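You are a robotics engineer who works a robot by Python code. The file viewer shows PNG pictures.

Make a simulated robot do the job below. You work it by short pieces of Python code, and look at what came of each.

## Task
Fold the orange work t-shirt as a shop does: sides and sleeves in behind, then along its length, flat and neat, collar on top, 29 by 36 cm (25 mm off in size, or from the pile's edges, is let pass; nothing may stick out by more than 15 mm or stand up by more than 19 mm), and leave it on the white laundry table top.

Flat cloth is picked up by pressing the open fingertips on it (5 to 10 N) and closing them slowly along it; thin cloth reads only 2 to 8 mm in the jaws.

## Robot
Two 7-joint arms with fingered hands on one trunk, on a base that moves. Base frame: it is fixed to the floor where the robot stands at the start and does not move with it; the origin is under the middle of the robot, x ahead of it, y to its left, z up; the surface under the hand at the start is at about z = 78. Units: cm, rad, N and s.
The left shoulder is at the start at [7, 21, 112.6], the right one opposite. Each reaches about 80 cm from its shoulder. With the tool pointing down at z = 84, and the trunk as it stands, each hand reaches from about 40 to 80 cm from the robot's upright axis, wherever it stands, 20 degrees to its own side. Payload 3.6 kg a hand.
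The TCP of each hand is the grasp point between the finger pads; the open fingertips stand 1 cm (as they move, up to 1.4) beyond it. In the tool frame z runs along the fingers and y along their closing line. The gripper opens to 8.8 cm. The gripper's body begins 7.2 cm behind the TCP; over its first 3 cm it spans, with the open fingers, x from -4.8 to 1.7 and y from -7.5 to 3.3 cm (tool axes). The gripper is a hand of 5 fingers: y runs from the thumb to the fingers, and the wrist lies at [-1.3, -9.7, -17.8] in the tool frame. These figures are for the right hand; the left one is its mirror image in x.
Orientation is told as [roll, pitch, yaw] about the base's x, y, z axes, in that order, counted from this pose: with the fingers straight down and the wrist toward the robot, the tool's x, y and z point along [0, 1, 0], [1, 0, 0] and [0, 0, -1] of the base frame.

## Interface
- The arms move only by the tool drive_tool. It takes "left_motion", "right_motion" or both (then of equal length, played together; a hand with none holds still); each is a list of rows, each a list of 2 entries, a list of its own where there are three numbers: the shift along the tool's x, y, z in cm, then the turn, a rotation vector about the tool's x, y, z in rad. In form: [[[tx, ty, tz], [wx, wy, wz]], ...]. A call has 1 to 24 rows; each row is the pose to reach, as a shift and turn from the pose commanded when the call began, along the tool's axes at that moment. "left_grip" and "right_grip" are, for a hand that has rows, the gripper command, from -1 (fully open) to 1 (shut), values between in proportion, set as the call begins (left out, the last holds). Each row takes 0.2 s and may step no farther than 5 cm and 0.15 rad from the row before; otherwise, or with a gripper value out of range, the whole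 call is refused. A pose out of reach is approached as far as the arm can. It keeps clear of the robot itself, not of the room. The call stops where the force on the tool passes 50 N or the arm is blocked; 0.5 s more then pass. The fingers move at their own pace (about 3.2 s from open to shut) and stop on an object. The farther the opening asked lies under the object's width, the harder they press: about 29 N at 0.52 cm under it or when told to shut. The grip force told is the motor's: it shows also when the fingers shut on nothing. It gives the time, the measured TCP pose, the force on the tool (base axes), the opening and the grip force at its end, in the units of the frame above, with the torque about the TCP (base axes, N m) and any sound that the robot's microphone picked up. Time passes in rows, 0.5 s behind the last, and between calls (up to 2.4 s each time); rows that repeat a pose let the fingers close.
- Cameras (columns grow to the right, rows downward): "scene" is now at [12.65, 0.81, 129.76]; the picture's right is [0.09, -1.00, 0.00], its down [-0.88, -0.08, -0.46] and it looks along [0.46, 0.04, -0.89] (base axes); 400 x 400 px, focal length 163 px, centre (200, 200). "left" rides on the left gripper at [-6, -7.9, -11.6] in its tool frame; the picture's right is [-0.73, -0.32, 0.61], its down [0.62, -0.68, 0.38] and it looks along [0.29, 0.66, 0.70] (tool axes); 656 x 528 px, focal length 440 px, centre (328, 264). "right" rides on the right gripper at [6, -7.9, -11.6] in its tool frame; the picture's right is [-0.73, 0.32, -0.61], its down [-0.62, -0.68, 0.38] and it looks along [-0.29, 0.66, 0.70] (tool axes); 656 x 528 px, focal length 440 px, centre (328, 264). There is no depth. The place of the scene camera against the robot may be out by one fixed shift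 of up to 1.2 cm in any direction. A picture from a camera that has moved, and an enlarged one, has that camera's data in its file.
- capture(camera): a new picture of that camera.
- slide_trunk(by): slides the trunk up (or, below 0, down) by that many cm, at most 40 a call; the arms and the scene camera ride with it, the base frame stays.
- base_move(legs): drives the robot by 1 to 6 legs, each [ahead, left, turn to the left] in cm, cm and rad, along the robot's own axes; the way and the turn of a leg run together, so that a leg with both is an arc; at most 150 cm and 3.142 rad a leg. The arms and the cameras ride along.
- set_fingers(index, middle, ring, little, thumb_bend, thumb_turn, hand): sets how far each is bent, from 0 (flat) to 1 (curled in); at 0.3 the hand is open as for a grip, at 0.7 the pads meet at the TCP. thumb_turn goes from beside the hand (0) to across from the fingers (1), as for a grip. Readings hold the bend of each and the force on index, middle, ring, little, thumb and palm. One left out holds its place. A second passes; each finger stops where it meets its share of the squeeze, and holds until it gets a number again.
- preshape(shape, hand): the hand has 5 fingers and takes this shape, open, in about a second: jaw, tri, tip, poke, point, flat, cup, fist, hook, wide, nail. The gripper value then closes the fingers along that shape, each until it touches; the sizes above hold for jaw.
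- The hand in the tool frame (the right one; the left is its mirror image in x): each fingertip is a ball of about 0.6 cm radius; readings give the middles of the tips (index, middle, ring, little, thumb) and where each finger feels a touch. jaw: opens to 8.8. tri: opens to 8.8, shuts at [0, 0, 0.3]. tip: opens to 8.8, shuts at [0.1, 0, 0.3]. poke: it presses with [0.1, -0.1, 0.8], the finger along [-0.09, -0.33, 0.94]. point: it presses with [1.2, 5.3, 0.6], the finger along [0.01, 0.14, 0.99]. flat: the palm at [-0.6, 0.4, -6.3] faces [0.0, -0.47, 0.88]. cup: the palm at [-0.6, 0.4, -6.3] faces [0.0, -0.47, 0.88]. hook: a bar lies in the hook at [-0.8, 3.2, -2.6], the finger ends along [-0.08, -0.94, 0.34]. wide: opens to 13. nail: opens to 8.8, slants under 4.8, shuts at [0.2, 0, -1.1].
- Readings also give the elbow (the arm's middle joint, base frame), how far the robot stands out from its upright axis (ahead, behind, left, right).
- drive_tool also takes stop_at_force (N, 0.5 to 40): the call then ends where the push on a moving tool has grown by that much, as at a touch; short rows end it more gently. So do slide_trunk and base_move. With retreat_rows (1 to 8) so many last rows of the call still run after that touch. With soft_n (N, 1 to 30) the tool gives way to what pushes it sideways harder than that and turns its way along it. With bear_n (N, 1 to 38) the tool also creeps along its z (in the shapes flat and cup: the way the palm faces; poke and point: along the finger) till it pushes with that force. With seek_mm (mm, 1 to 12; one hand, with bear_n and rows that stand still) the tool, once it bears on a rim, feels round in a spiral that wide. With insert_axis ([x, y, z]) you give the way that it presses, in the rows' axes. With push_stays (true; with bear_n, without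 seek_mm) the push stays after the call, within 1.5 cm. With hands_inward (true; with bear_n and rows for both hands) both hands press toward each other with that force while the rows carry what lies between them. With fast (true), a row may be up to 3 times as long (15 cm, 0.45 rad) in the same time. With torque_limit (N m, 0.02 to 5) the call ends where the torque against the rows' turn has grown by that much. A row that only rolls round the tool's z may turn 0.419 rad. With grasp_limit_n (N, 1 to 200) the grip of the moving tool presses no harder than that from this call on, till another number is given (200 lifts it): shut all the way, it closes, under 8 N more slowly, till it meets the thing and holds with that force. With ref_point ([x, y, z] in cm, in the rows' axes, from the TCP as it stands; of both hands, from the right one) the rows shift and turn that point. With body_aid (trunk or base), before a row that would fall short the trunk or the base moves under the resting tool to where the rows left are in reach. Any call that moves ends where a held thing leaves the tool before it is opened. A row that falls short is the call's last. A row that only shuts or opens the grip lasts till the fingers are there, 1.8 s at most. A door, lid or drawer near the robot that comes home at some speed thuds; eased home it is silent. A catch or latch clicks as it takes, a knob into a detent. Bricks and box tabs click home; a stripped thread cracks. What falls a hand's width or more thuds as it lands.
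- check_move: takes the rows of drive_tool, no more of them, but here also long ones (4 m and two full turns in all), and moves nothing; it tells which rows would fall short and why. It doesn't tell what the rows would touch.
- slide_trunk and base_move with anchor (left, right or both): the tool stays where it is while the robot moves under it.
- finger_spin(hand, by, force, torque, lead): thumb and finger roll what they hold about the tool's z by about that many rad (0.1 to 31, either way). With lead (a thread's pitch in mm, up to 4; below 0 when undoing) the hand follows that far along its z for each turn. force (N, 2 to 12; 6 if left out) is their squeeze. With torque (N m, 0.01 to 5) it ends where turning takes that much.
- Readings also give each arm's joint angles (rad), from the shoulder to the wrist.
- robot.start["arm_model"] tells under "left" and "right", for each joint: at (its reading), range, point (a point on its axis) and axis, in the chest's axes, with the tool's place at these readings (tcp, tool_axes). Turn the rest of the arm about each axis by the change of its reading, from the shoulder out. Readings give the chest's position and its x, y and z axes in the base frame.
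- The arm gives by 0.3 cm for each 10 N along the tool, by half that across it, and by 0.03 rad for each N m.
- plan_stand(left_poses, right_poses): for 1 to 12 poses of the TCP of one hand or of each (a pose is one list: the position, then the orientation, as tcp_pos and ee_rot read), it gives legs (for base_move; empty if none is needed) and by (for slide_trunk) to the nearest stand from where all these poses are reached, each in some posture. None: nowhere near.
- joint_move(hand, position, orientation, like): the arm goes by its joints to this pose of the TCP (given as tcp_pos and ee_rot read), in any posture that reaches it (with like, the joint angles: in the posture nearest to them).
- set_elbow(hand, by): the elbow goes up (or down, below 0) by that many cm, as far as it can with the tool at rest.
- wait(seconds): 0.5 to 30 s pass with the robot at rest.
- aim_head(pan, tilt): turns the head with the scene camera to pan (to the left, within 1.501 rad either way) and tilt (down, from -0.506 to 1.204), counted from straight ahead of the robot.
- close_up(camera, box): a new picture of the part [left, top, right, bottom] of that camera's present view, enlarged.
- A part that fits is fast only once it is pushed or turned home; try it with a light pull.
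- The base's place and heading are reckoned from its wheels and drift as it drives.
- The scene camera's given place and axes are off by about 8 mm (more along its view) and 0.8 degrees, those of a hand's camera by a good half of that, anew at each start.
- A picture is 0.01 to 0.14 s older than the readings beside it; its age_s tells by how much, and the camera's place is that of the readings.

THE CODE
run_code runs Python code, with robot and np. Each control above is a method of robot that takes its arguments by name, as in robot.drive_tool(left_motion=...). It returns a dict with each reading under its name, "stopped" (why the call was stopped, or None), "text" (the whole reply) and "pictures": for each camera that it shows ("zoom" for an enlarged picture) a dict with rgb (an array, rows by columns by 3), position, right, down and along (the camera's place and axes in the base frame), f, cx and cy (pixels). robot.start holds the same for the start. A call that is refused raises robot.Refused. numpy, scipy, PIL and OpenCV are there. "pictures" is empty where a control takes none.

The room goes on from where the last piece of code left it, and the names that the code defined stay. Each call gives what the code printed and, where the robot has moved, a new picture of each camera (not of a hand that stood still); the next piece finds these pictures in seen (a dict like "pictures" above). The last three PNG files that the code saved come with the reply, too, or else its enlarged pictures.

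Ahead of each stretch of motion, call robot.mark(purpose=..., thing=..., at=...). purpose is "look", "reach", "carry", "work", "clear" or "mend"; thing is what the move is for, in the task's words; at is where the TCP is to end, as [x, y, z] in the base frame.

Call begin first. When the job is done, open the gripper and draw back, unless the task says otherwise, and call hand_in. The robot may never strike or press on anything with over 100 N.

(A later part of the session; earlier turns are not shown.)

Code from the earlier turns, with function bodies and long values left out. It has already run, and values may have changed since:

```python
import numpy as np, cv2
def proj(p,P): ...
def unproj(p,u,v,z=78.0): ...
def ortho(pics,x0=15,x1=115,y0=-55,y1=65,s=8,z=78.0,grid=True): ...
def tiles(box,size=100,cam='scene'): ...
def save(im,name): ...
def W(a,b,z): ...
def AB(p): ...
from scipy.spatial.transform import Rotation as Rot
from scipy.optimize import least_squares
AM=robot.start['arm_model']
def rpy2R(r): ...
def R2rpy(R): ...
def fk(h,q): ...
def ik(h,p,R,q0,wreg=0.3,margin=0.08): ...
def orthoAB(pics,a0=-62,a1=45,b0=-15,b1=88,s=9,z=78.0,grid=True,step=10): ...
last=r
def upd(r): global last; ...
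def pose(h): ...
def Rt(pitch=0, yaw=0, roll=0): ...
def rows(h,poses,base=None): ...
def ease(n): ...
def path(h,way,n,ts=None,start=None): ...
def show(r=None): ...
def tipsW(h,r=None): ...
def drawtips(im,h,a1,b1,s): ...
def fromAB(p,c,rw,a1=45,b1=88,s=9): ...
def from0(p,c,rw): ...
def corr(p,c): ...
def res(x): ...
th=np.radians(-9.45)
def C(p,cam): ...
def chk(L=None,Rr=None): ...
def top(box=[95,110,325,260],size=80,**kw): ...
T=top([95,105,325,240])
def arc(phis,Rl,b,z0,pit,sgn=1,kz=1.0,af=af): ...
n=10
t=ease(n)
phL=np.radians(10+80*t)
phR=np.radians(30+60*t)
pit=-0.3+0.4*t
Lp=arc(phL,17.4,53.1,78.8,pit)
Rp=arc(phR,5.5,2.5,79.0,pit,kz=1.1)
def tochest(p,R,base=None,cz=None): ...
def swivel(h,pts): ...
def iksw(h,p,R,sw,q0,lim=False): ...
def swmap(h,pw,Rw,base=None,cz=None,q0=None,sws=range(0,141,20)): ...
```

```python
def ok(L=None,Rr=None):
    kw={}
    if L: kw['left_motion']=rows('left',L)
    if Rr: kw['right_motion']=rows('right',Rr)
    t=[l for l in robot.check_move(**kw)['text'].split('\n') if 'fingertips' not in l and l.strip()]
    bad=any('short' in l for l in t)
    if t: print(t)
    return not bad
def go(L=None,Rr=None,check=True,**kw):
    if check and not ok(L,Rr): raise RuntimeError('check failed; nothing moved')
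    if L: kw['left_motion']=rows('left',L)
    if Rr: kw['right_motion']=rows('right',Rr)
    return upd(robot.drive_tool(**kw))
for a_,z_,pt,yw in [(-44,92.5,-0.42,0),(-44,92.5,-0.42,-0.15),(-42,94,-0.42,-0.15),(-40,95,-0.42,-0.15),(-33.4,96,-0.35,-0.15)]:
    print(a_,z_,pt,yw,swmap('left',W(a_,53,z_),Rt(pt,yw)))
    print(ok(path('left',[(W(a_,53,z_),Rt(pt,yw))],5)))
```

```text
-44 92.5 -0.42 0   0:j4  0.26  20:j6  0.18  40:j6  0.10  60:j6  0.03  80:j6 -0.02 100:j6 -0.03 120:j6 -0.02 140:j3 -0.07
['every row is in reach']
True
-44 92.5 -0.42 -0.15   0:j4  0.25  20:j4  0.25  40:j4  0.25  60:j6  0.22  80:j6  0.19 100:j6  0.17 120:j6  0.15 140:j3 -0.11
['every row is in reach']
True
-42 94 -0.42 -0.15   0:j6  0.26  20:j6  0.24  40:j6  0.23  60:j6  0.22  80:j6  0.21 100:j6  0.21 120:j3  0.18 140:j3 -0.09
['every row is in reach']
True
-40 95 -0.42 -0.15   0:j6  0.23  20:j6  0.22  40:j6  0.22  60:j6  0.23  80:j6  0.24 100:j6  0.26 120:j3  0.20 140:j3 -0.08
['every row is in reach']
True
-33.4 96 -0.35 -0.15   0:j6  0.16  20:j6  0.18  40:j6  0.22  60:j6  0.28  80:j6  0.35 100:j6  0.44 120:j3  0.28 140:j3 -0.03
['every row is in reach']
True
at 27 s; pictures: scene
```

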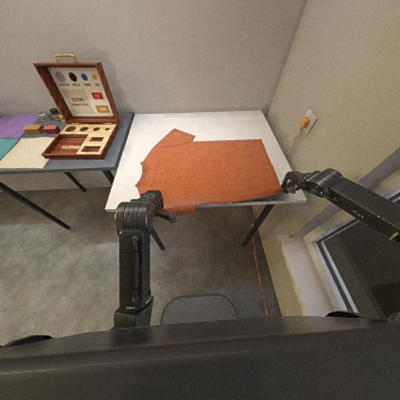

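```python
robot.mark(purpose='work',thing='fold the near side and sleeve of the t-shirt in',at=list(W(-33.4,53.1,96)))
n=7
Lp=path('left',[(W(-43.6,53.1,92.8),Rt(-0.36,-0.15)),(W(-38.5,53.1,95.4),Rt(-0.38,-0.15)),(W(-33.4,53.1,96.2),Rt(-0.35,-0.15))],n)
Rp=path('right',[(W(-33.4,2.5,85.2),Rt(0.1))],n)
go(Lp,Rp); show()
r=upd(robot.set_elbow(hand='left',by=32)); show()
```

```text
['every row is in reach']
t 28.5 stopped: None base [-91.65  41.93] 0.007 chest z 121.57
left ab [-33.41  53.17  96.32] rpy [-0.   -0.35 -0.15] F [-0.51 -0.59  0.1 ] w 0.0 g 28.7 ff [0.0, 0.0, 0.0, 0.0, 0.0, 0.0] elbow [-70.9   68.49  94.8 ]
   q [0.391, 0.229, -0.377, 1.946, 0.091, -1.248, 0.326] tips [[-0.65, 0.46, 0.4], [0.99, 0.56, 0.46], [2.28, -0.23, 0.09], [3.59, -0.02, -0.96], [0.07, -0.26, 0.31]]
right ab [-33.37   2.49  85.22] rpy [ 0.   0.1 -0. ] F [-1.55  0.15  0.8 ] w 0.0 g 28.8 ff [0.0, 0.0, 0.0, 0.1, 0.1, 0.0] elbow [-69.97  -3.54 108.6 ]
   q [0.731, 0.97, -0.859, 1.363, -2.161, 0.932, -2.815] tips [[0.64, 0.54, 0.3], [-0.66, 0.25, 0.43], [-2.28, -0.06, -0.02], [-3.65, -0.01, -0.96], [0.12, -0.51, 0.44]]
["left joints allow a turn about the tool's z of: [3.665, -0.524]", "right joints allow a turn about the tool's z of: [0.873, 0.0]"]
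t 30.8 stopped: None base [-91.65  41.93] 0.007 chest z 121.53
left ab [-33.36  53.15  96.3 ] rpy [-0.   -0.36 -0.15] F [-0.33 -0.46 -0.3 ] w 0.0 g 28.9 ff [0.0, 0.0, 0.0, 0.0, 0.0, 0.0] elbow [-59.01  78.68 126.2 ]
   q [1.822, 0.616, -2.29, 1.946, 0.281, -0.895, 1.936] tips [[-0.65, 0.46, 0.4], [0.99, 0.56, 0.46], [2.28, -0.23, 0.09], [3.59, -0.02, -0.96], [0.07, -0.26, 0.31]]
right ab [-33.34   2.51  85.2 ] rpy [0.  0.1 0. ] F [-1.02  0.03  0.7 ] w 0.0 g 28.9 ff [0.1, 0.0, 0.0, 0.0, 0.1, 0.0] elbow [-69.97  -3.54 108.6 ]
   q [0.731, 0.972, -0.857, 1.365, -2.161, 0.932, -2.815] tips [[0.64, 0.54, 0.3], [-0.66, 0.25, 0.43], [-2.28, -0.06, -0.02], [-3.65, -0.01, -0.96], [0.12, -0.51, 0.44]]
at 31 s; pictures: scene, right, left
```

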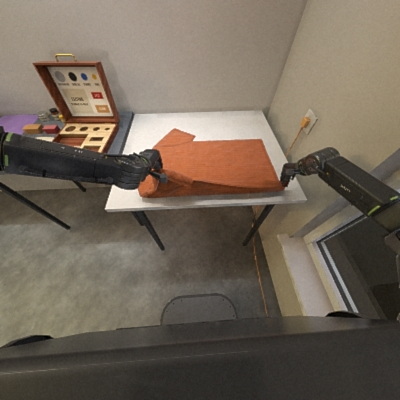

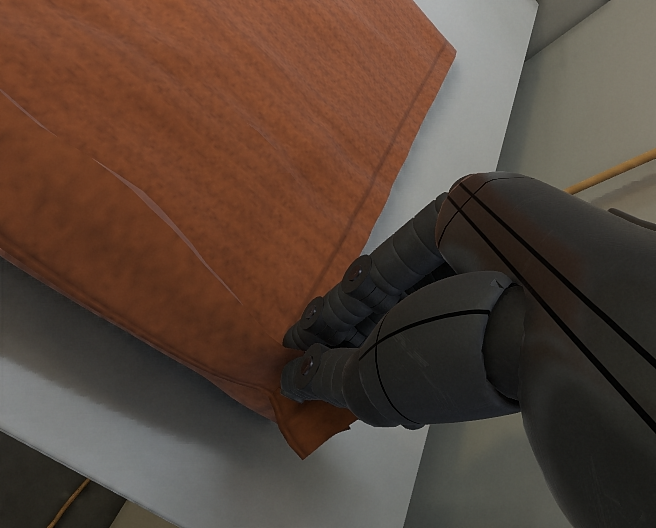

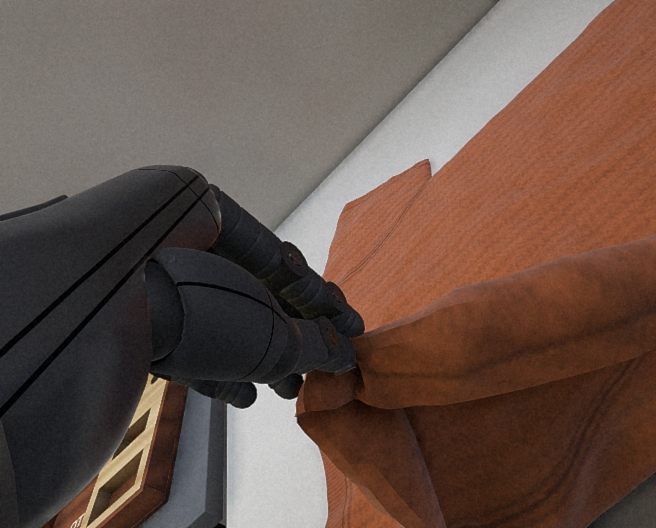

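```python
a=robot.close_up(camera='scene',box=[130,130,220,220])['pictures']['zoom']
b=robot.close_up(camera='scene',box=[210,130,300,220])['pictures']['zoom']
save(np.hstack([a['rgb'],b['rgb']]),'z.png')
for base in [(-78,42,0),(-73,42,0)]:
    print(base)
    for a_,z_,pt,yw in [(-33.4,96.3,-0.35,-0.15),(-33.4,96.3,-0.1,-0.15),(-23,92,0.2,0),(-16.5,80.5,0.5,0),(-16.5,80.5,0.8,0),(-10,80,0.3,0)]:
        print(' L',a_,z_,pt,swmap('left',W(a_,53,z_),Rt(pt,yw),base,sws=range(120,39,-20)))
    for a_,z_,pt,yw in [(-33.4,85.2,0.1,0),(-30,83,0.4,0),(-28.5,80.5,0.6,0),(-28.5,80.5,0.9,0),(-22,80,0.3,0)]:
        print(' R',a_,z_,pt,swmap('right',W(a_,2.5,z_),Rt(pt,yw),base,sws=range(120,19,-20)))
```

```text
(-78, 42, 0)
 L -33.4 96.3 -0.35 120:j4  0.09 100:j6  0.06  80:j6  0.02  60:j6 -0.00  40:j6 -0.01
 L -33.4 96.3 -0.1 120:j4  0.17 100:j6  0.16  80:j6 -0.01  60:j6 -0.15  40:j6 -0.26
 L -23 92 0.2 120:j3  0.35 100:j6  0.30  80:j6  0.08  60:j6 -0.11  40:j6 -0.26
 L -16.5 80.5 0.5 120:j3  0.42 100:j6  0.37  80:j6  0.27  60:j6  0.18  40:j6  0.11
 L -16.5 80.5 0.8 120:  far    100:  far     80:  far     60:  far     40:  far   
 L -10 80 0.3 120:  far    100:  far     80:  far     60:  far     40:  far   
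 R -33.4 85.2 0.1 120:j3 -0.03 100:j7  0.58  80:j7  0.33  60:j7  0.11  40:j7 -0.13  20:j7 -0.37
 R -30 83 0.4 120:j3  0.30 100:j7  0.31  80:j7  0.20  60:j6  0.03  40:j6 -0.14  20:j7 -0.33
 R -28.5 80.5 0.6 120:j7  0.11 100:j7  0.12  80:j7  0.06  60:j6 -0.05  40:j6 -0.19  20:j7 -0.35
 R -28.5 80.5 0.9 120:j7 -0.17 100:j7 -0.14  80:j7 -0.16  60:j7 -0.21  40:j7 -0.29  20:j7 -0.40
 R -22 80 0.3 120:j7  0.17 100:j7  0.15  80:j7  0.07  60:j7 -0.04  40:j7 -0.19  20:j7 -0.36
(-73, 42, 0)
 L -33.4 96.3 -0.35 120:j6 -0.08 100:j6 -0.10  80:j6 -0.11  60:j6 -0.09  40:j4 -0.06
 L -33.4 96.3 -0.1 120:j4  0.00 100:j4  0.00  80:j6 -0.11  60:j6 -0.24  40:j6 -0.34
 L -23 92 0.2 120:j3  0.32 100:j6  0.24  80:j6  0.01  60:j6 -0.19  40:j6 -0.34
 L -16.5 80.5 0.5 120:j3  0.39 100:j6  0.37  80:j6  0.19  60:j6  0.04  40:j6 -0.07
 L -16.5 80.5 0.8 120:j3 -0.35 100:j3 -1.64  80:j3 -1.69  60:j3 -1.74  40:j3 -1.75
 L -10 80 0.3 120:j3  0.40 100:j6  0.53  80:j6  0.40  60:j6  0.29  40:j6  0.20
 R -33.4 85.2 0.1 120:j5  0.38 100:j4  0.47  80:j7  0.32  60:j7  0.07  40:j7 -0.17  20:j7 -0.42
 R -30 83 0.4 120:j3  0.18 100:j7  0.38  80:j6  0.22  60:j6 -0.00  40:j6 -0.19  20:j7 -0.35
 R -28.5 80.5 0.6 120:j7  0.26 100:j7  0.23  80:j6  0.10  60:j6 -0.10  40:j6 -0.26  20:j6 -0.37
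 R -28.5 80.5 0.9 120:j7  0.03 100:j6  0.04  80:j6 -0.14  60:j6 -0.30  40:j6 -0.43  20:j6 -0.51
 R -22 80 0.3 120:j7  0.39 100:j7  0.30  80:j7  0.18  60:j7  0.02  40:j7 -0.15  20:j7 -0.36
at 31 s; pictures: z.png
```

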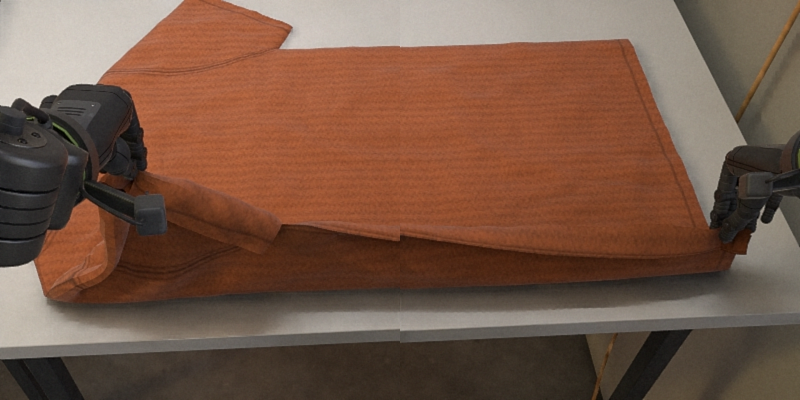

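```python
robot.mark(purpose='work',thing='fold the near side and sleeve of the t-shirt in',at=list(W(-26.5,53.1,94.3)))
n=5
Lp=path('left',[(W(-26.5,53.1,94.3),Rt(-0.05,-0.1))],n)
Rp=path('right',[(W(-31.6,2.5,84.3),Rt(0.15))],n)
go(Lp,Rp); show()
r=upd(robot.base_move(legs=[[19,0,0]],anchor='both')); show()
T=top([85,110,335,250]); save(orthoAB(T,z=78.3),'o.png')
```

```text
['every row is in reach']
t 32.8 stopped: None base [-91.65  41.93] 0.007 chest z 121.67
left ab [-26.55  53.19  94.29] rpy [ 0.   -0.05 -0.1 ] F [-0.58 -0.2  -0.1 ] w 0.0 g 28.8 ff [0.1, 0.0, 0.0, 0.1, 0.0, 0.0] elbow [-56.32  74.06 124.1 ]
   q [1.707, 0.457, -2.119, 1.428, 1.03, -0.724, 1.258] tips [[-0.65, 0.46, 0.4], [1.01, 0.53, 0.51], [2.28, -0.23, 0.09], [3.59, -0.02, -0.96], [0.07, -0.26, 0.31]]
right ab [-31.66   2.5   84.31] rpy [-0.    0.15 -0.  ] F [-1.5  -0.15  0.3 ] w 0.0 g 29.0 ff [0.1, 0.0, 0.0, 0.0, 0.1, 0.0] elbow [-67.65  -1.63 108.2 ]
   q [0.799, 0.88, -0.878, 1.208, -2.138, 0.969, -2.904] tips [[0.64, 0.54, 0.3], [-0.66, 0.25, 0.43], [-2.28, -0.06, -0.02], [-3.65, -0.01, -0.96], [0.12, -0.51, 0.44]]
["left joints allow a turn about the tool's z of: [0.349, -1.396]", "right joints allow a turn about the tool's z of: [1.745, 0.0]"]
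t 37.3 stopped: None base [-72.45  41.52] 0.009 chest z 121.62
left ab [-26.57  53.23  94.31] rpy [ 0.   -0.04 -0.1 ] F [ 0.39  0.07 -0.4 ] w 0.0 g 29.0 ff [0.1, 0.0, 0.1, 0.0, 0.0, 0.1] elbow [-41.52  81.38 124.8 ]
   q [1.765, 0.724, -2.159, 2.246, 0.621, -1.134, 1.756] tips [[-0.65, 0.46, 0.4], [1.01, 0.53, 0.51], [2.28, -0.23, 0.09], [3.59, -0.02, -0.96], [0.07, -0.26, 0.31]]
right ab [-31.56   2.53  84.35] rpy [-0.    0.15  0.  ] F [-1.05  0.23  0.9 ] w 0.0 g 29.3 ff [0.0, 0.0, 0.0, 0.0, 0.0, 0.1] elbow [-61.73  -9.77 117.7 ]
   q [0.33, 1.489, -0.899, 1.99, -2.309, 0.705, -2.323] tips [[0.64, 0.54, 0.3], [-0.66, 0.25, 0.43], [-2.28, -0.06, -0.02], [-3.65, -0.01, -0.96], [0.12, -0.51, 0.44]]
at 37 s; pictures: scene, right, left, o.png
```

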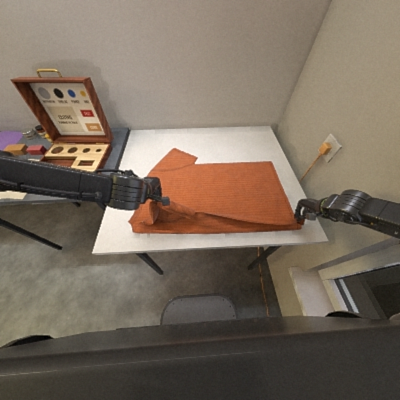

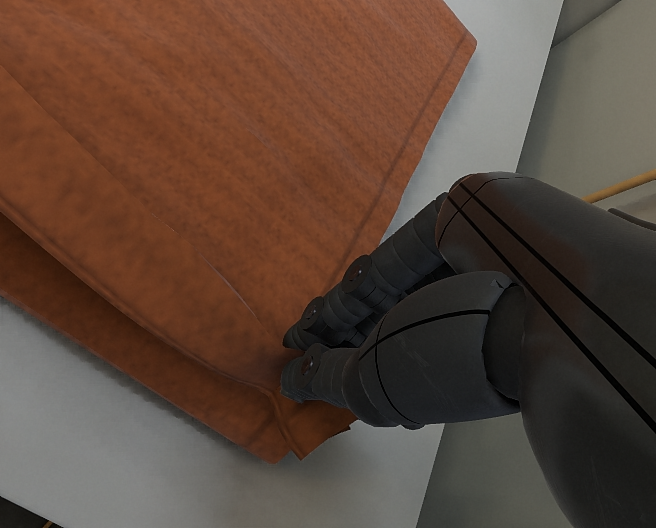

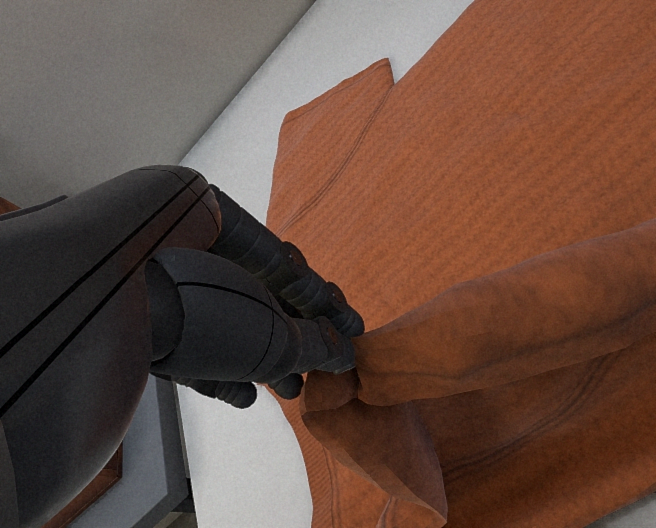

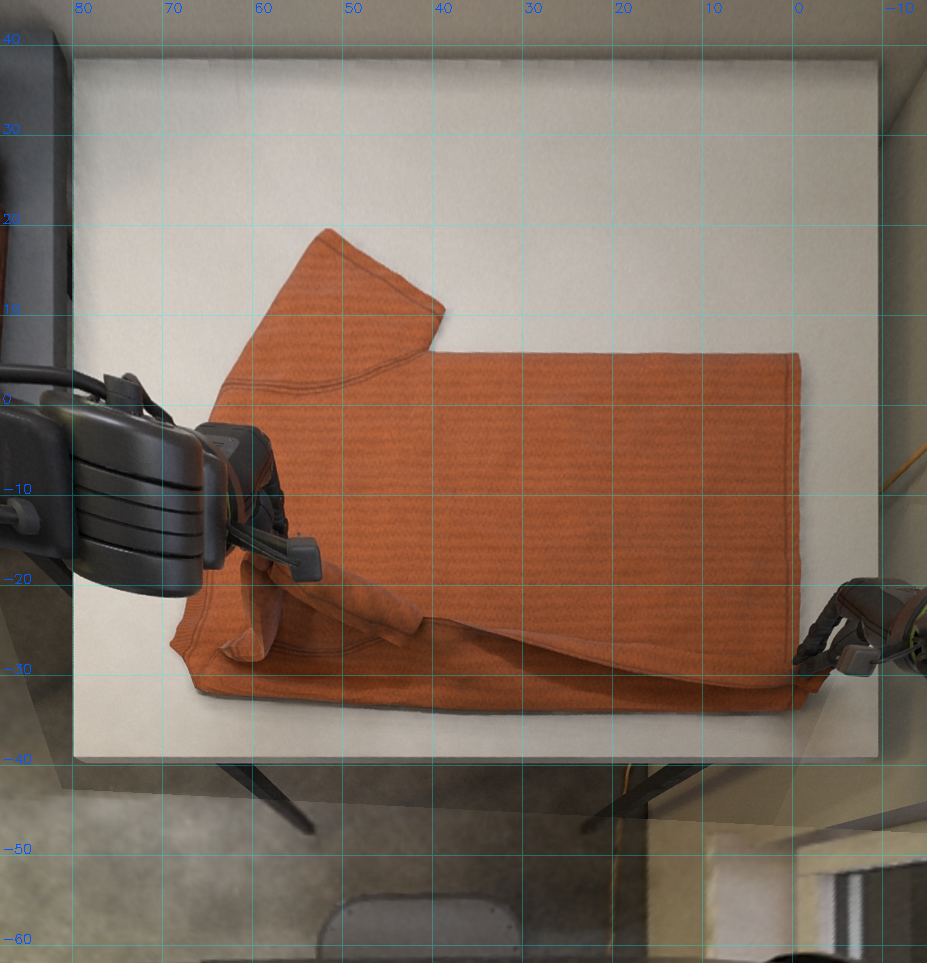

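```python
print(last['stands out'])
robot.mark(purpose='work',thing='fold the near side and sleeve of the t-shirt in',at=list(W(-16.6,53.1,81)))
n=9
Lp=path('left',[(W(-21,53.1,90.2),Rt(0.15,-0.05)),(W(-17.8,53.0,85),Rt(0.38)),(W(-16.6,52.9,81.2),Rt(0.55))],n)
Rp=path('right',[(W(-29.5,2.5,82.9),Rt(0.4)),(W(-28.4,2.5,81.0),Rt(0.62))],n)
go(Lp,Rp); show()
T=top([85,110,335,250]); save(orthoAB(T,a0=-42,a1=25,s=10,z=78.5,step=5),'o.png')
```

```text
[50.0, 27.0, 47.0, 58.0]
['every row is in reach']
t 39.7 stopped: None base [-72.45  41.52] 0.009 chest z 121.58
left ab [-16.51  52.87  81.17] rpy [0.   0.55 0.  ] F [ 1.17 -0.31 -0.1 ] w 0.0 g 28.7 ff [0.0, 0.0, 0.0, 0.1, 0.0, 0.0] elbow [-36.3   69.48 115.8 ]
   q [1.422, 0.297, -2.051, 1.063, 1.625, -0.977, 0.796] tips [[-0.65, 0.46, 0.4], [1.01, 0.53, 0.51], [2.28, -0.23, 0.09], [3.59, -0.02, -0.96], [0.1, -0.04, 0.35]]
right ab [-28.35   2.56  81.  ] rpy [0.01 0.62 0.  ] F [-3.47 -0.48  1.2 ] w 0.0 g 29.4 ff [0.1, 0.1, 0.0, 0.0, 0.0, 0.0] elbow [-53.44  -5.35 109.8 ]
   q [0.677, 1.089, -0.984, 1.487, -1.939, 1.279, -2.801] tips [[0.64, 0.54, 0.3], [-0.66, 0.25, 0.43], [-2.28, -0.06, -0.02], [-3.65, -0.01, -0.96], [0.09, -0.64, 0.31]]
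["left joints allow a turn about the tool's z of: [1.047, -0.873]", "right joints allow a turn about the tool's z of: [1.396, 0.0]"]
at 40 s; pictures: scene, right, left, o.png
```

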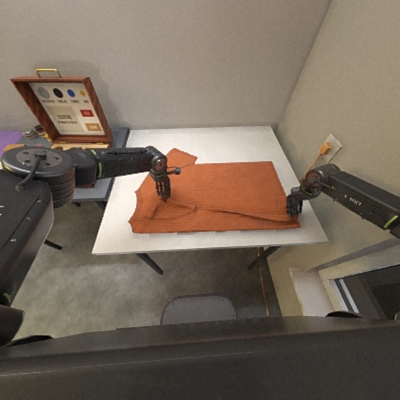

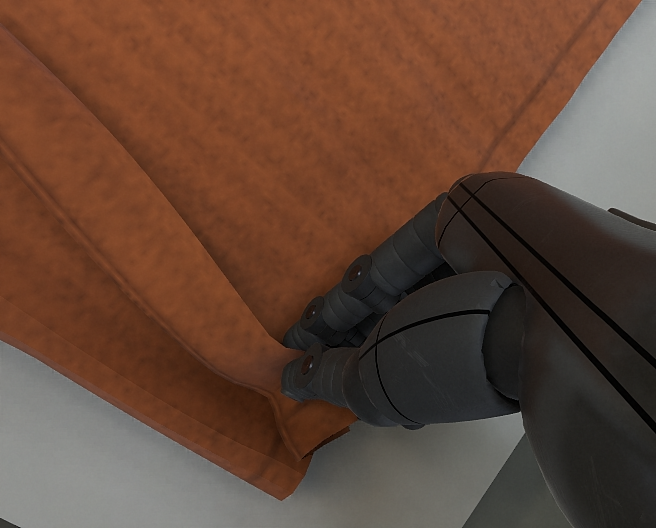

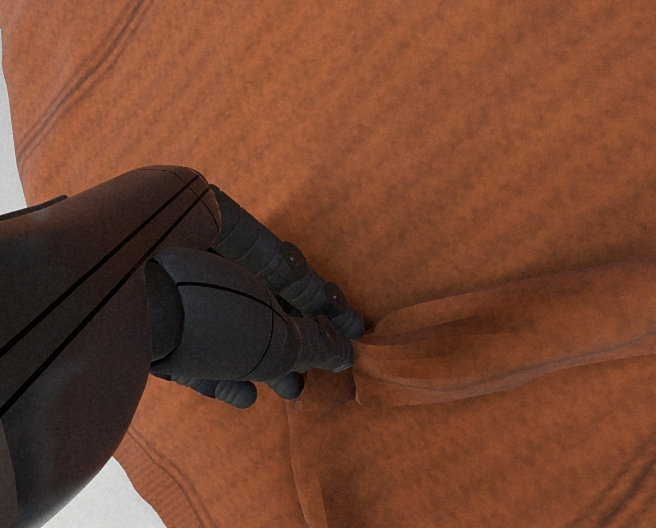

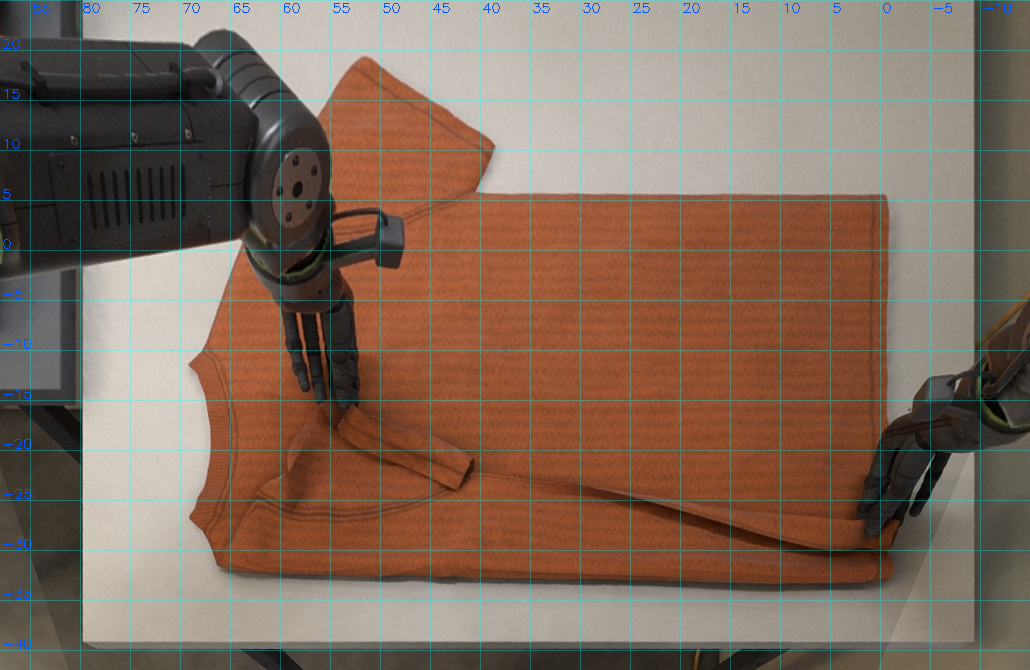

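```python
robot.mark(purpose='clear',thing='let go of the near side of the t-shirt',at=list(W(-16.5,53,80.8)))
Lp=path('left',[(W(-17.6,53.1,80.6),Rt(0.55))],2)
Rp=path('right',[(W(-28.4,2.6,80.7),Rt(0.6))],2)
go(Lp,Rp)
n=5
Lp=path('left',[(W(-16.4,53.1,80.6),Rt(0.4))],n)
Rp=path('right',[(W(-27.2,2.6,80.6),Rt(0.4))],n)
go(Lp,Rp,left_grip=0.3,right_grip=0.3); show()
T=top([85,110,335,250]); save(orthoAB(T,a0=-42,a1=25,s=10,z=78.5,step=5),'o.png')
```

```text
['every row is in reach']
['every row is in reach']
t 42.1 stopped: None base [-72.46  41.51] 0.009 chest z 121.7
left ab [-16.38  53.13  80.57] rpy [ 0.   0.4 -0. ] F [ 0.51 -0.02 -0.4 ] w 3.29 g 0.1 ff [0.1, 0.1, 0.1, 0.1, 0.0, 0.1] elbow [-36.44  70.98 117.2 ]
   q [1.473, 0.344, -2.15, 1.234, 1.433, -0.817, 1.031] tips [[-0.45, 2.16, 0.32], [0.84, 2.08, 0.27], [2.26, 2.24, 0.15], [3.55, 2.38, -1.1], [-0.05, -2.32, 0.2]]
right ab [-27.21   2.59  80.65] rpy [-0.   0.4  0. ] F [-2.25 -0.48  0.9 ] w 3.16 g 0.0 ff [0.0, 0.0, 0.1, 0.0, 0.1, 0.0] elbow [-55.53  -6.81 111.5 ]
   q [0.644, 1.185, -1.049, 1.614, -2.03, 1.012, -2.683] tips [[0.46, 2.24, 0.29], [-0.88, 2.18, 0.29], [-2.36, 2.08, 0.03], [-3.6, 2.32, -0.94], [0.02, -2.29, 0.13]]
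["left joints allow a turn about the tool's z of: [1.222, -1.047]", "right joints allow a turn about the tool's z of: [0.698, -0.175]"]
at 42 s; pictures: scene, right, left, o.png
```

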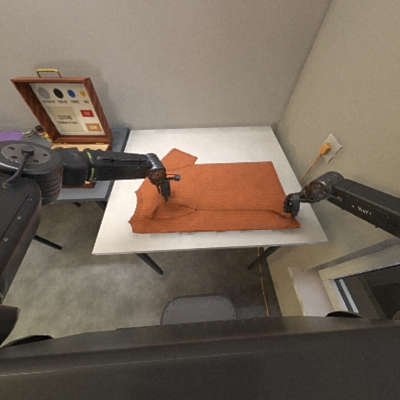

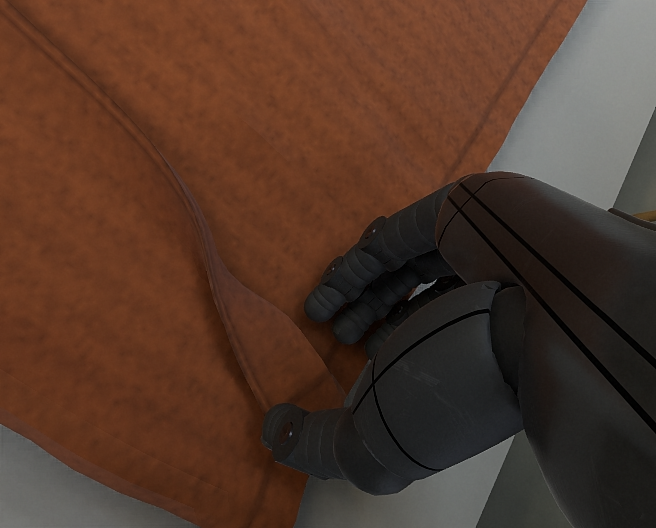

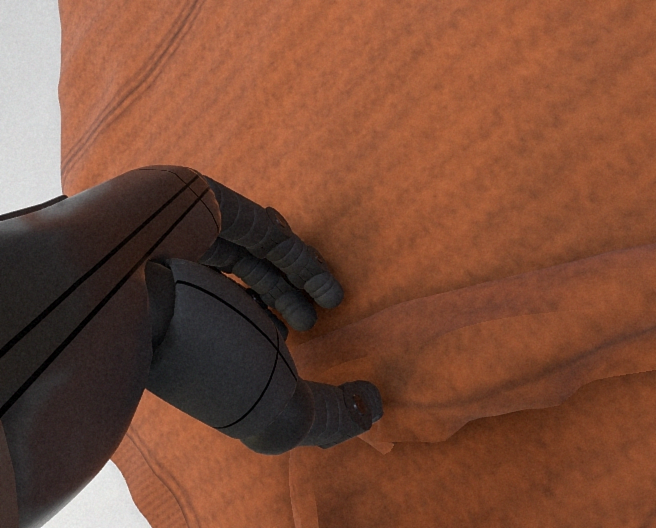

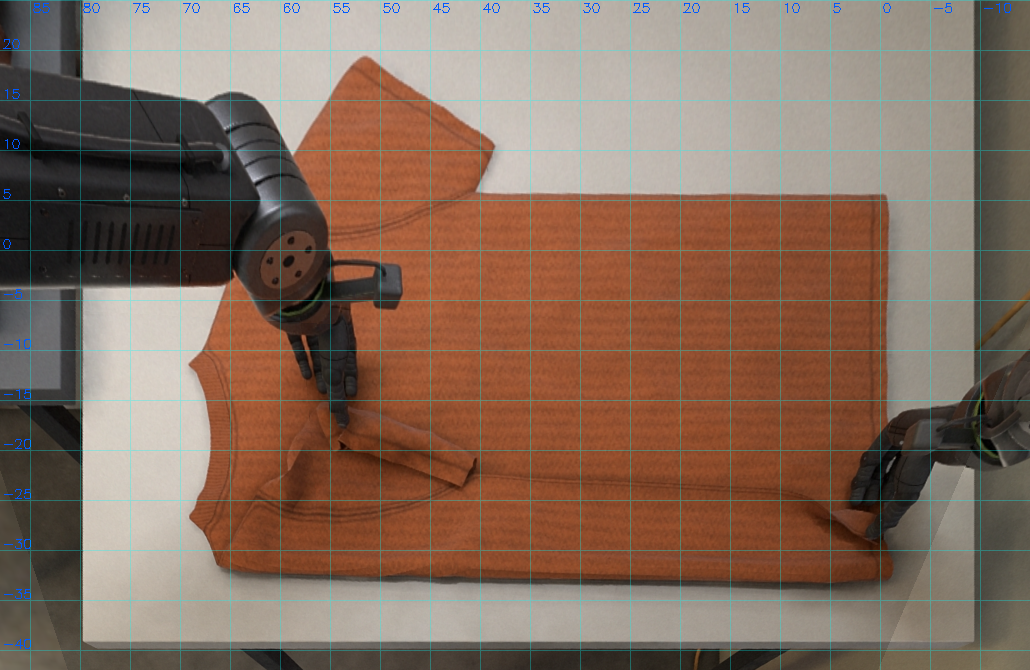

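```python
S3={k:C(v,k) for k,v in seen.items()}
a=C(robot.close_up(camera='scene',box=[135,180,205,250])['pictures']['zoom'],'scene')
b=C(robot.close_up(camera='scene',box=[245,180,315,250])['pictures']['zoom'],'scene')
save(cv2.resize(np.hstack([a['rgb'],b['rgb']]),None,fx=1.6,fy=1.6,interpolation=cv2.INTER_CUBIC),'z.png')
def enh(im): 
    g=im.astype(float); lo,hi=np.percentile(g,1),np.percentile(g,99.5)
    return np.clip((g-lo)/(hi-lo)*255,0,255).astype(np.uint8)
save(np.hstack([enh(S3['left']['rgb']),enh(S3['right']['rgb'])]),'h.png')
print([AB(t) for t in tipsW('left')],[AB(t) for t in tipsW('right')])
```

```text
[array([-14.52,  52.67,  79.43]), array([-14.57,  53.96,  79.51]), array([-14.37,  55.38,  79.56]), array([-13.75,  56.67,  80.66]), array([-18.6 ,  53.09,  81.29])] [array([-25.26,   3.05,  79.51]), array([-25.31,   1.71,  79.53]), array([-25.3 ,   0.23,  79.82]), array([-24.7 ,  -1.01,  80.62]), array([-29.37,   2.6 ,  81.42])]
at 42 s; pictures: z.png, h.png
```

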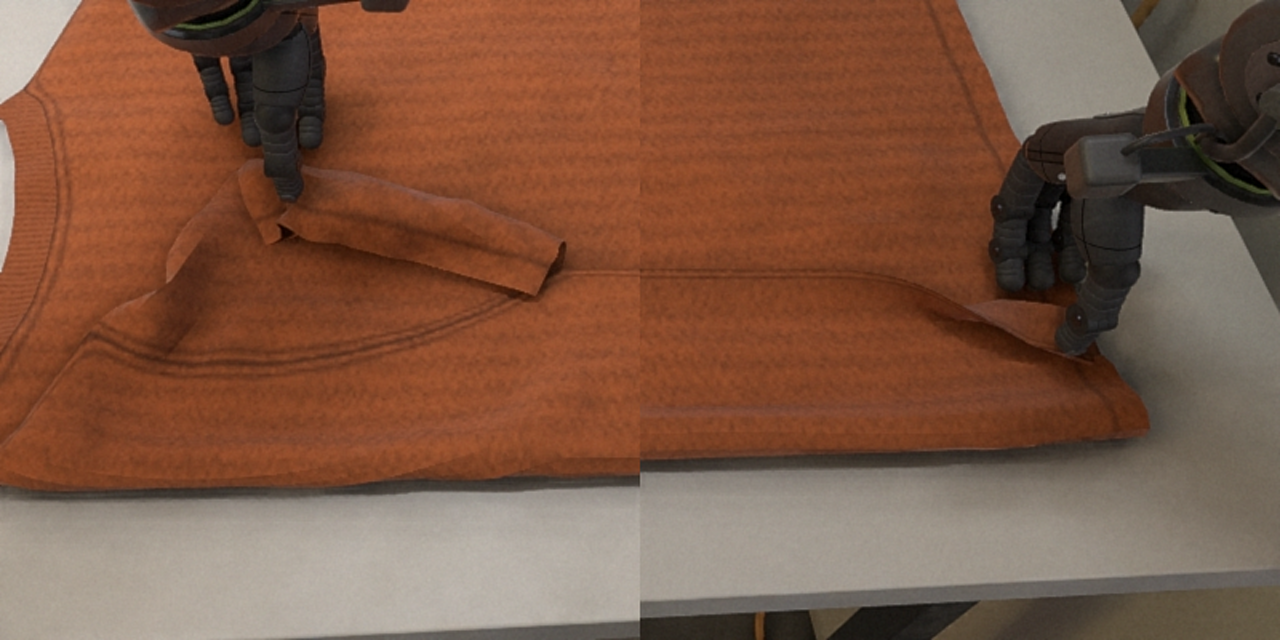

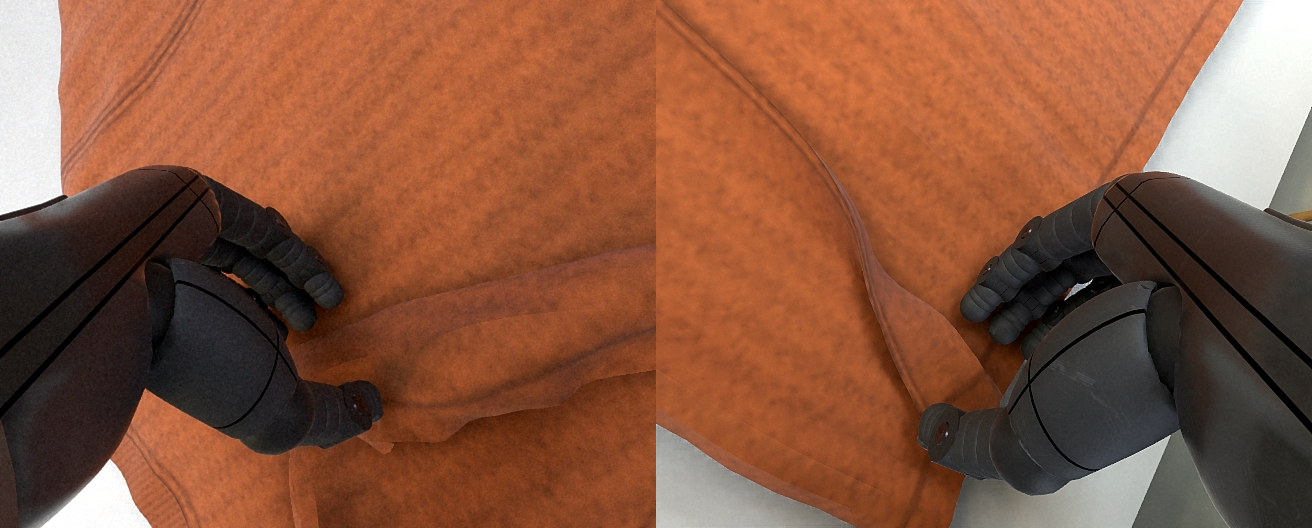

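```python
def ray(p,u,v):
    d=p['along']+p['right']*(u-p['cx'])/p['f']+p['down']*(v-p['cy'])/p['f']; return p['position'],d/np.linalg.norm(d)
def tri(*ob):
    M=np.zeros((3,3)); y=np.zeros(3); rs=[ray(*o) for o in ob]
    for o,d in rs:
        Q=np.eye(3)-np.outer(d,d); M+=Q; y+=Q@o
    P=np.linalg.solve(M,y)
    return AB(P),[round(float(np.linalg.norm(np.cross(P-o,d))),2) for o,d in rs]
print('tip',tri((a,281/1.6,240/1.6),(S3['left'],388,453)),tri((a,266/1.6,243/1.6),(S3['left'],388,453)))
print('thumb in scene',proj(a,tipsW('left')[4])[0]*1.6,proj(b,tipsW('right')[4])[0]*1.6+[640,0])
for z in (79,79.5,80):
    print(z,'cuff edge',[AB(unproj(a,u/1.6,v/1.6,z))[:2] for u,v in [(266,243),(300,238),(400,258),(535,294)]],'L',[AB(unproj(S3['left'],u,v,z))[:2] for u,v in [(388,453),(440,440),(560,408),(650,372)]])
    print(z,'hem edge',[AB(unproj(b,(u-640)/1.6,v/1.6,z))[:2] for u,v in [(900,281),(975,316),(1050,352),(1090,360)]],'R',[AB(unproj(S3['right'],u-656,v,z))[:2] for u,v in [(820,160),(865,280),(895,360),(920,410)]])
```

```text
tip (array([-20.52,  53.9 ,  79.53]), [0.2, 0.2]) (array([-20.48,  54.44,  79.02]), [0.08, 0.08])
thumb in scene [290.68 182.87] [1069.8   334.62]
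79 cuff edge [array([-20.42,  54.53]), array([-20.23,  52.93]), array([-21.59,  48.15]), array([-23.88,  41.85])] L [array([-20.5 ,  54.36]), array([-21.06,  52.45]), array([-22.12,  48.6 ]), array([-22.52,  45.96])]
79 hem edge [array([-24.97,   7.85]), array([-26.98,   4.98]), array([-28.98,   2.22]), array([-29.47,   0.57])] R [array([-24.72,  10.35]), array([-26.98,   6.73]), array([-28.54,   4.23]), array([-29.43,   2.43])]
79.5 cuff edge [array([-20.74,  54.41]), array([-20.54,  52.83]), array([-21.9 ,  48.09]), array([-24.16,  41.84])] L [array([-20.47,  54.13]), array([-21.  ,  52.28]), array([-22.03,  48.55]), array([-22.42,  45.99])]
79.5 hem edge [array([-25.25,   8.12]), array([-27.24,   5.28]), array([-29.22,   2.54]), array([-29.71,   0.91])] R [array([-24.87,  10.3 ]), array([-27.06,   6.79]), array([-28.57,   4.37]), array([-29.42,   2.63])]
80 cuff edge [array([-21.05,  54.3 ]), array([-20.86,  52.73]), array([-22.2 ,  48.03]), array([-24.45,  41.83])] L [array([-20.43,  53.9 ]), array([-20.95,  52.11]), array([-21.94,  48.51]), array([-22.32,  46.03])]
80 hem edge [array([-25.53,   8.4 ]), array([-27.5 ,   5.58]), array([-29.47,   2.86]), array([-29.95,   1.24])] R [array([-25.02,  10.24]), array([-27.14,   6.85]), array([-28.6 ,   4.51]), array([-29.42,   2.83])]
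at 42 s; pictures: none, as the robot has not moved
```

```python
def thumbpose(a_,b_,z_,R,w): return (W(a_,b_,z_)-R@np.array([0,-(w/2+0.65),0.15]),R)
robot.mark(purpose='work',thing='stroke the cuffs of the folded side flat',at=list(W(-16,51,80.3)))
w=5.0; g=1-w/4.4
Lw=[thumbpose(-22.6,52.6,81.0,Rt(0.05,-0.1),4.2),thumbpose(-23.2,52.3,79.5,Rt(-0.2,-0.25),w)]
Rw=[thumbpose(-30.9,3.2,81.2,Rt(0.05),4.2),thumbpose(-30.9,3.4,79.7,Rt(-0.2),w)]
Lp=path('left',Lw,7,ts=[0,0.55,1]); Rp=path('right',Rw,7,ts=[0,0.55,1])
Lp+=path('left',[thumbpose(-18.6,51.0,79.5,Rt(-0.2,-0.25),w)],5,start=Lp[-1])
Rp+=path('right',[thumbpose(-26.5,3.2,79.8,Rt(-0.2),w)],5,start=Rp[-1])
go(Lp,Rp,left_grip=g,right_grip=g); show()
print([AB(tipsW(h)[4]) for h in ('left','right')])
def look(zoom=None,**kw):
    global T
    T=top([85,110,335,260]); k=dict(a0=-42,a1=25,s=10,z=78.6,step=5); k.update(kw); save(orthoAB(T,**k),'o.png')
look()
```

```text
['every row is in reach']
t 45.0 stopped: None base [-72.46  41.51] 0.009 chest z 121.6
left ab [-15.65  50.19  80.31] rpy [-0.   -0.2  -0.24] F [-0.43  0.13 -0.3 ] w 4.85 g 0.1 ff [0.1, 0.0, 0.0, 0.0, 0.0, 0.0] elbow [-38.89  75.33 113.7 ]
   q [1.34, 0.496, -2.107, 1.58, 0.178, -0.749, 1.777] tips [[-0.46, 3.12, 0.3], [0.99, 3.1, 0.22], [2.26, 3.18, 0.09], [3.53, 3.32, -1.1], [-0.01, -3.21, 0.19]]
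right ab [-23.41   3.24  80.53] rpy [ 0.  -0.2 -0. ] F [-0.48 -0.18  0.5 ] w 4.91 g 0.1 ff [0.1, 0.0, 0.0, 0.0, 0.0, 0.1] elbow [-63.34  -5.58 105.5 ]
   q [-0.066, 1.056, -0.356, 1.763, -2.723, 0.553, -2.416] tips [[0.56, 3.11, 0.23], [-0.83, 3.14, 0.33], [-2.3, 3.08, -0.05], [-3.62, 3.38, -1.1], [0.01, -3.17, 0.18]]
["left joints allow a turn about the tool's z of: [2.269, -2.443]", "right joints allow a turn about the tool's z of: [0.175, -0.349]"]
[array([-18.67,  50.93,  79.5 ]), array([-26.48,   3.26,  79.72])]
at 45 s; pictures: scene, right, left, o.png
```

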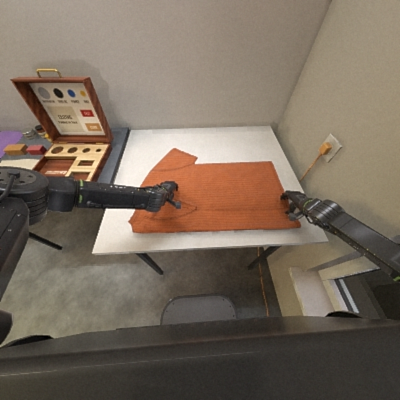

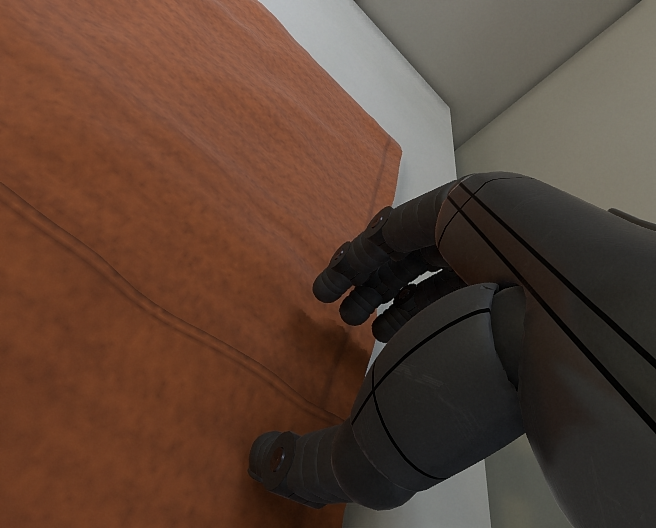

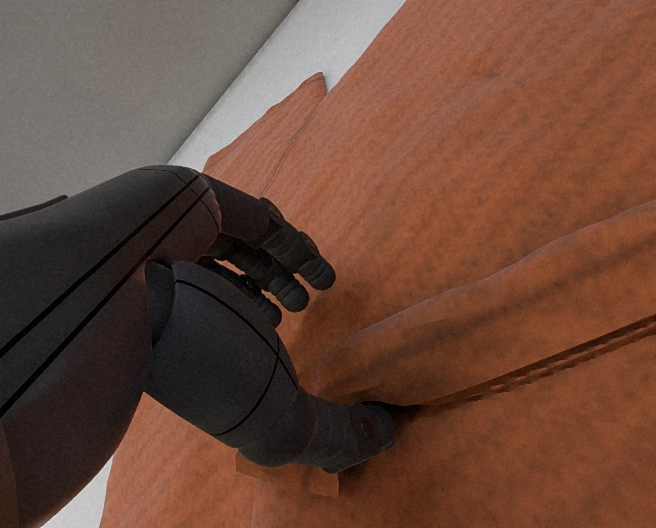

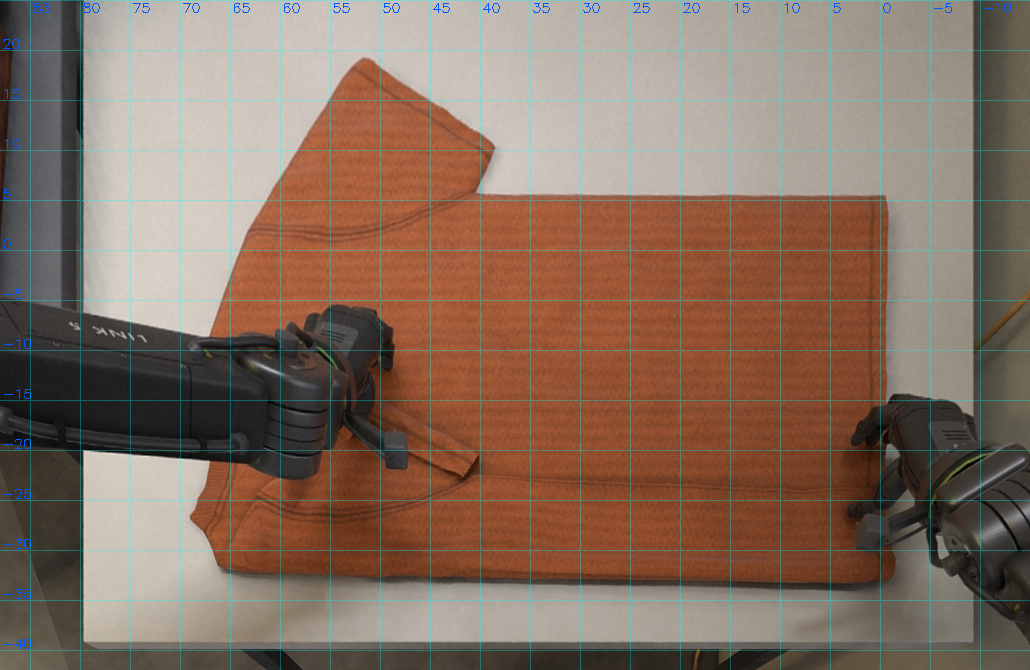

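```python
robot.mark(purpose='work',thing='stroke the sleeve cuff flat',at=list(W(-8,48,81.3)))
Lp=path('left',[thumbpose(-14.5,49.8,79.6,Rt(-0.2,-0.25),w),thumbpose(-11,48.8,80.5,Rt(-0.2,-0.25),w)],8)
Rp=path('right',[(W(-22.5,3.2,83),Rt(-0.15)),(W(-16,3.2,86),Rt(0))],8)
go(Lp,Rp); show(); look()
```

```text
['every row is in reach']
t 47.2 stopped: None base [-72.46  41.51] 0.009 chest z 121.66
left ab [-8.02 48.04 81.25] rpy [ 0.   -0.2  -0.25] F [-0.46  0.33 -0.1 ] w 4.85 g 0.0 ff [0.1, 0.0, 0.0, 0.0, 0.1, 0.1] elbow [-36.64  69.73 114.5 ]
   q [1.382, 0.3, -2.147, 1.215, 0.382, -0.536, 1.681] tips [[-0.46, 3.12, 0.3], [0.99, 3.1, 0.22], [2.26, 3.18, 0.09], [3.53, 3.32, -1.1], [-0.01, -3.21, 0.19]]
right ab [-16.     3.17  86.05] rpy [-0.  0.  0.] F [-0.71 -0.02  0.7 ] w 4.91 g 0.0 ff [0.0, 0.1, 0.0, 0.0, 0.0, 0.0] elbow [-54.5  -3.9 106.4]
   q [0.471, 0.979, -0.569, 1.543, -2.307, 0.93, -2.779] tips [[0.56, 3.11, 0.23], [-0.83, 3.14, 0.33], [-2.3, 3.08, -0.05], [-3.62, 3.38, -1.1], [0.01, -3.17, 0.18]]
["left joints allow a turn about the tool's z of: [1.222, -1.571]", "right joints allow a turn about the tool's z of: [0.698, -0.175]"]
at 47 s; pictures: scene, right, left, o.png
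```

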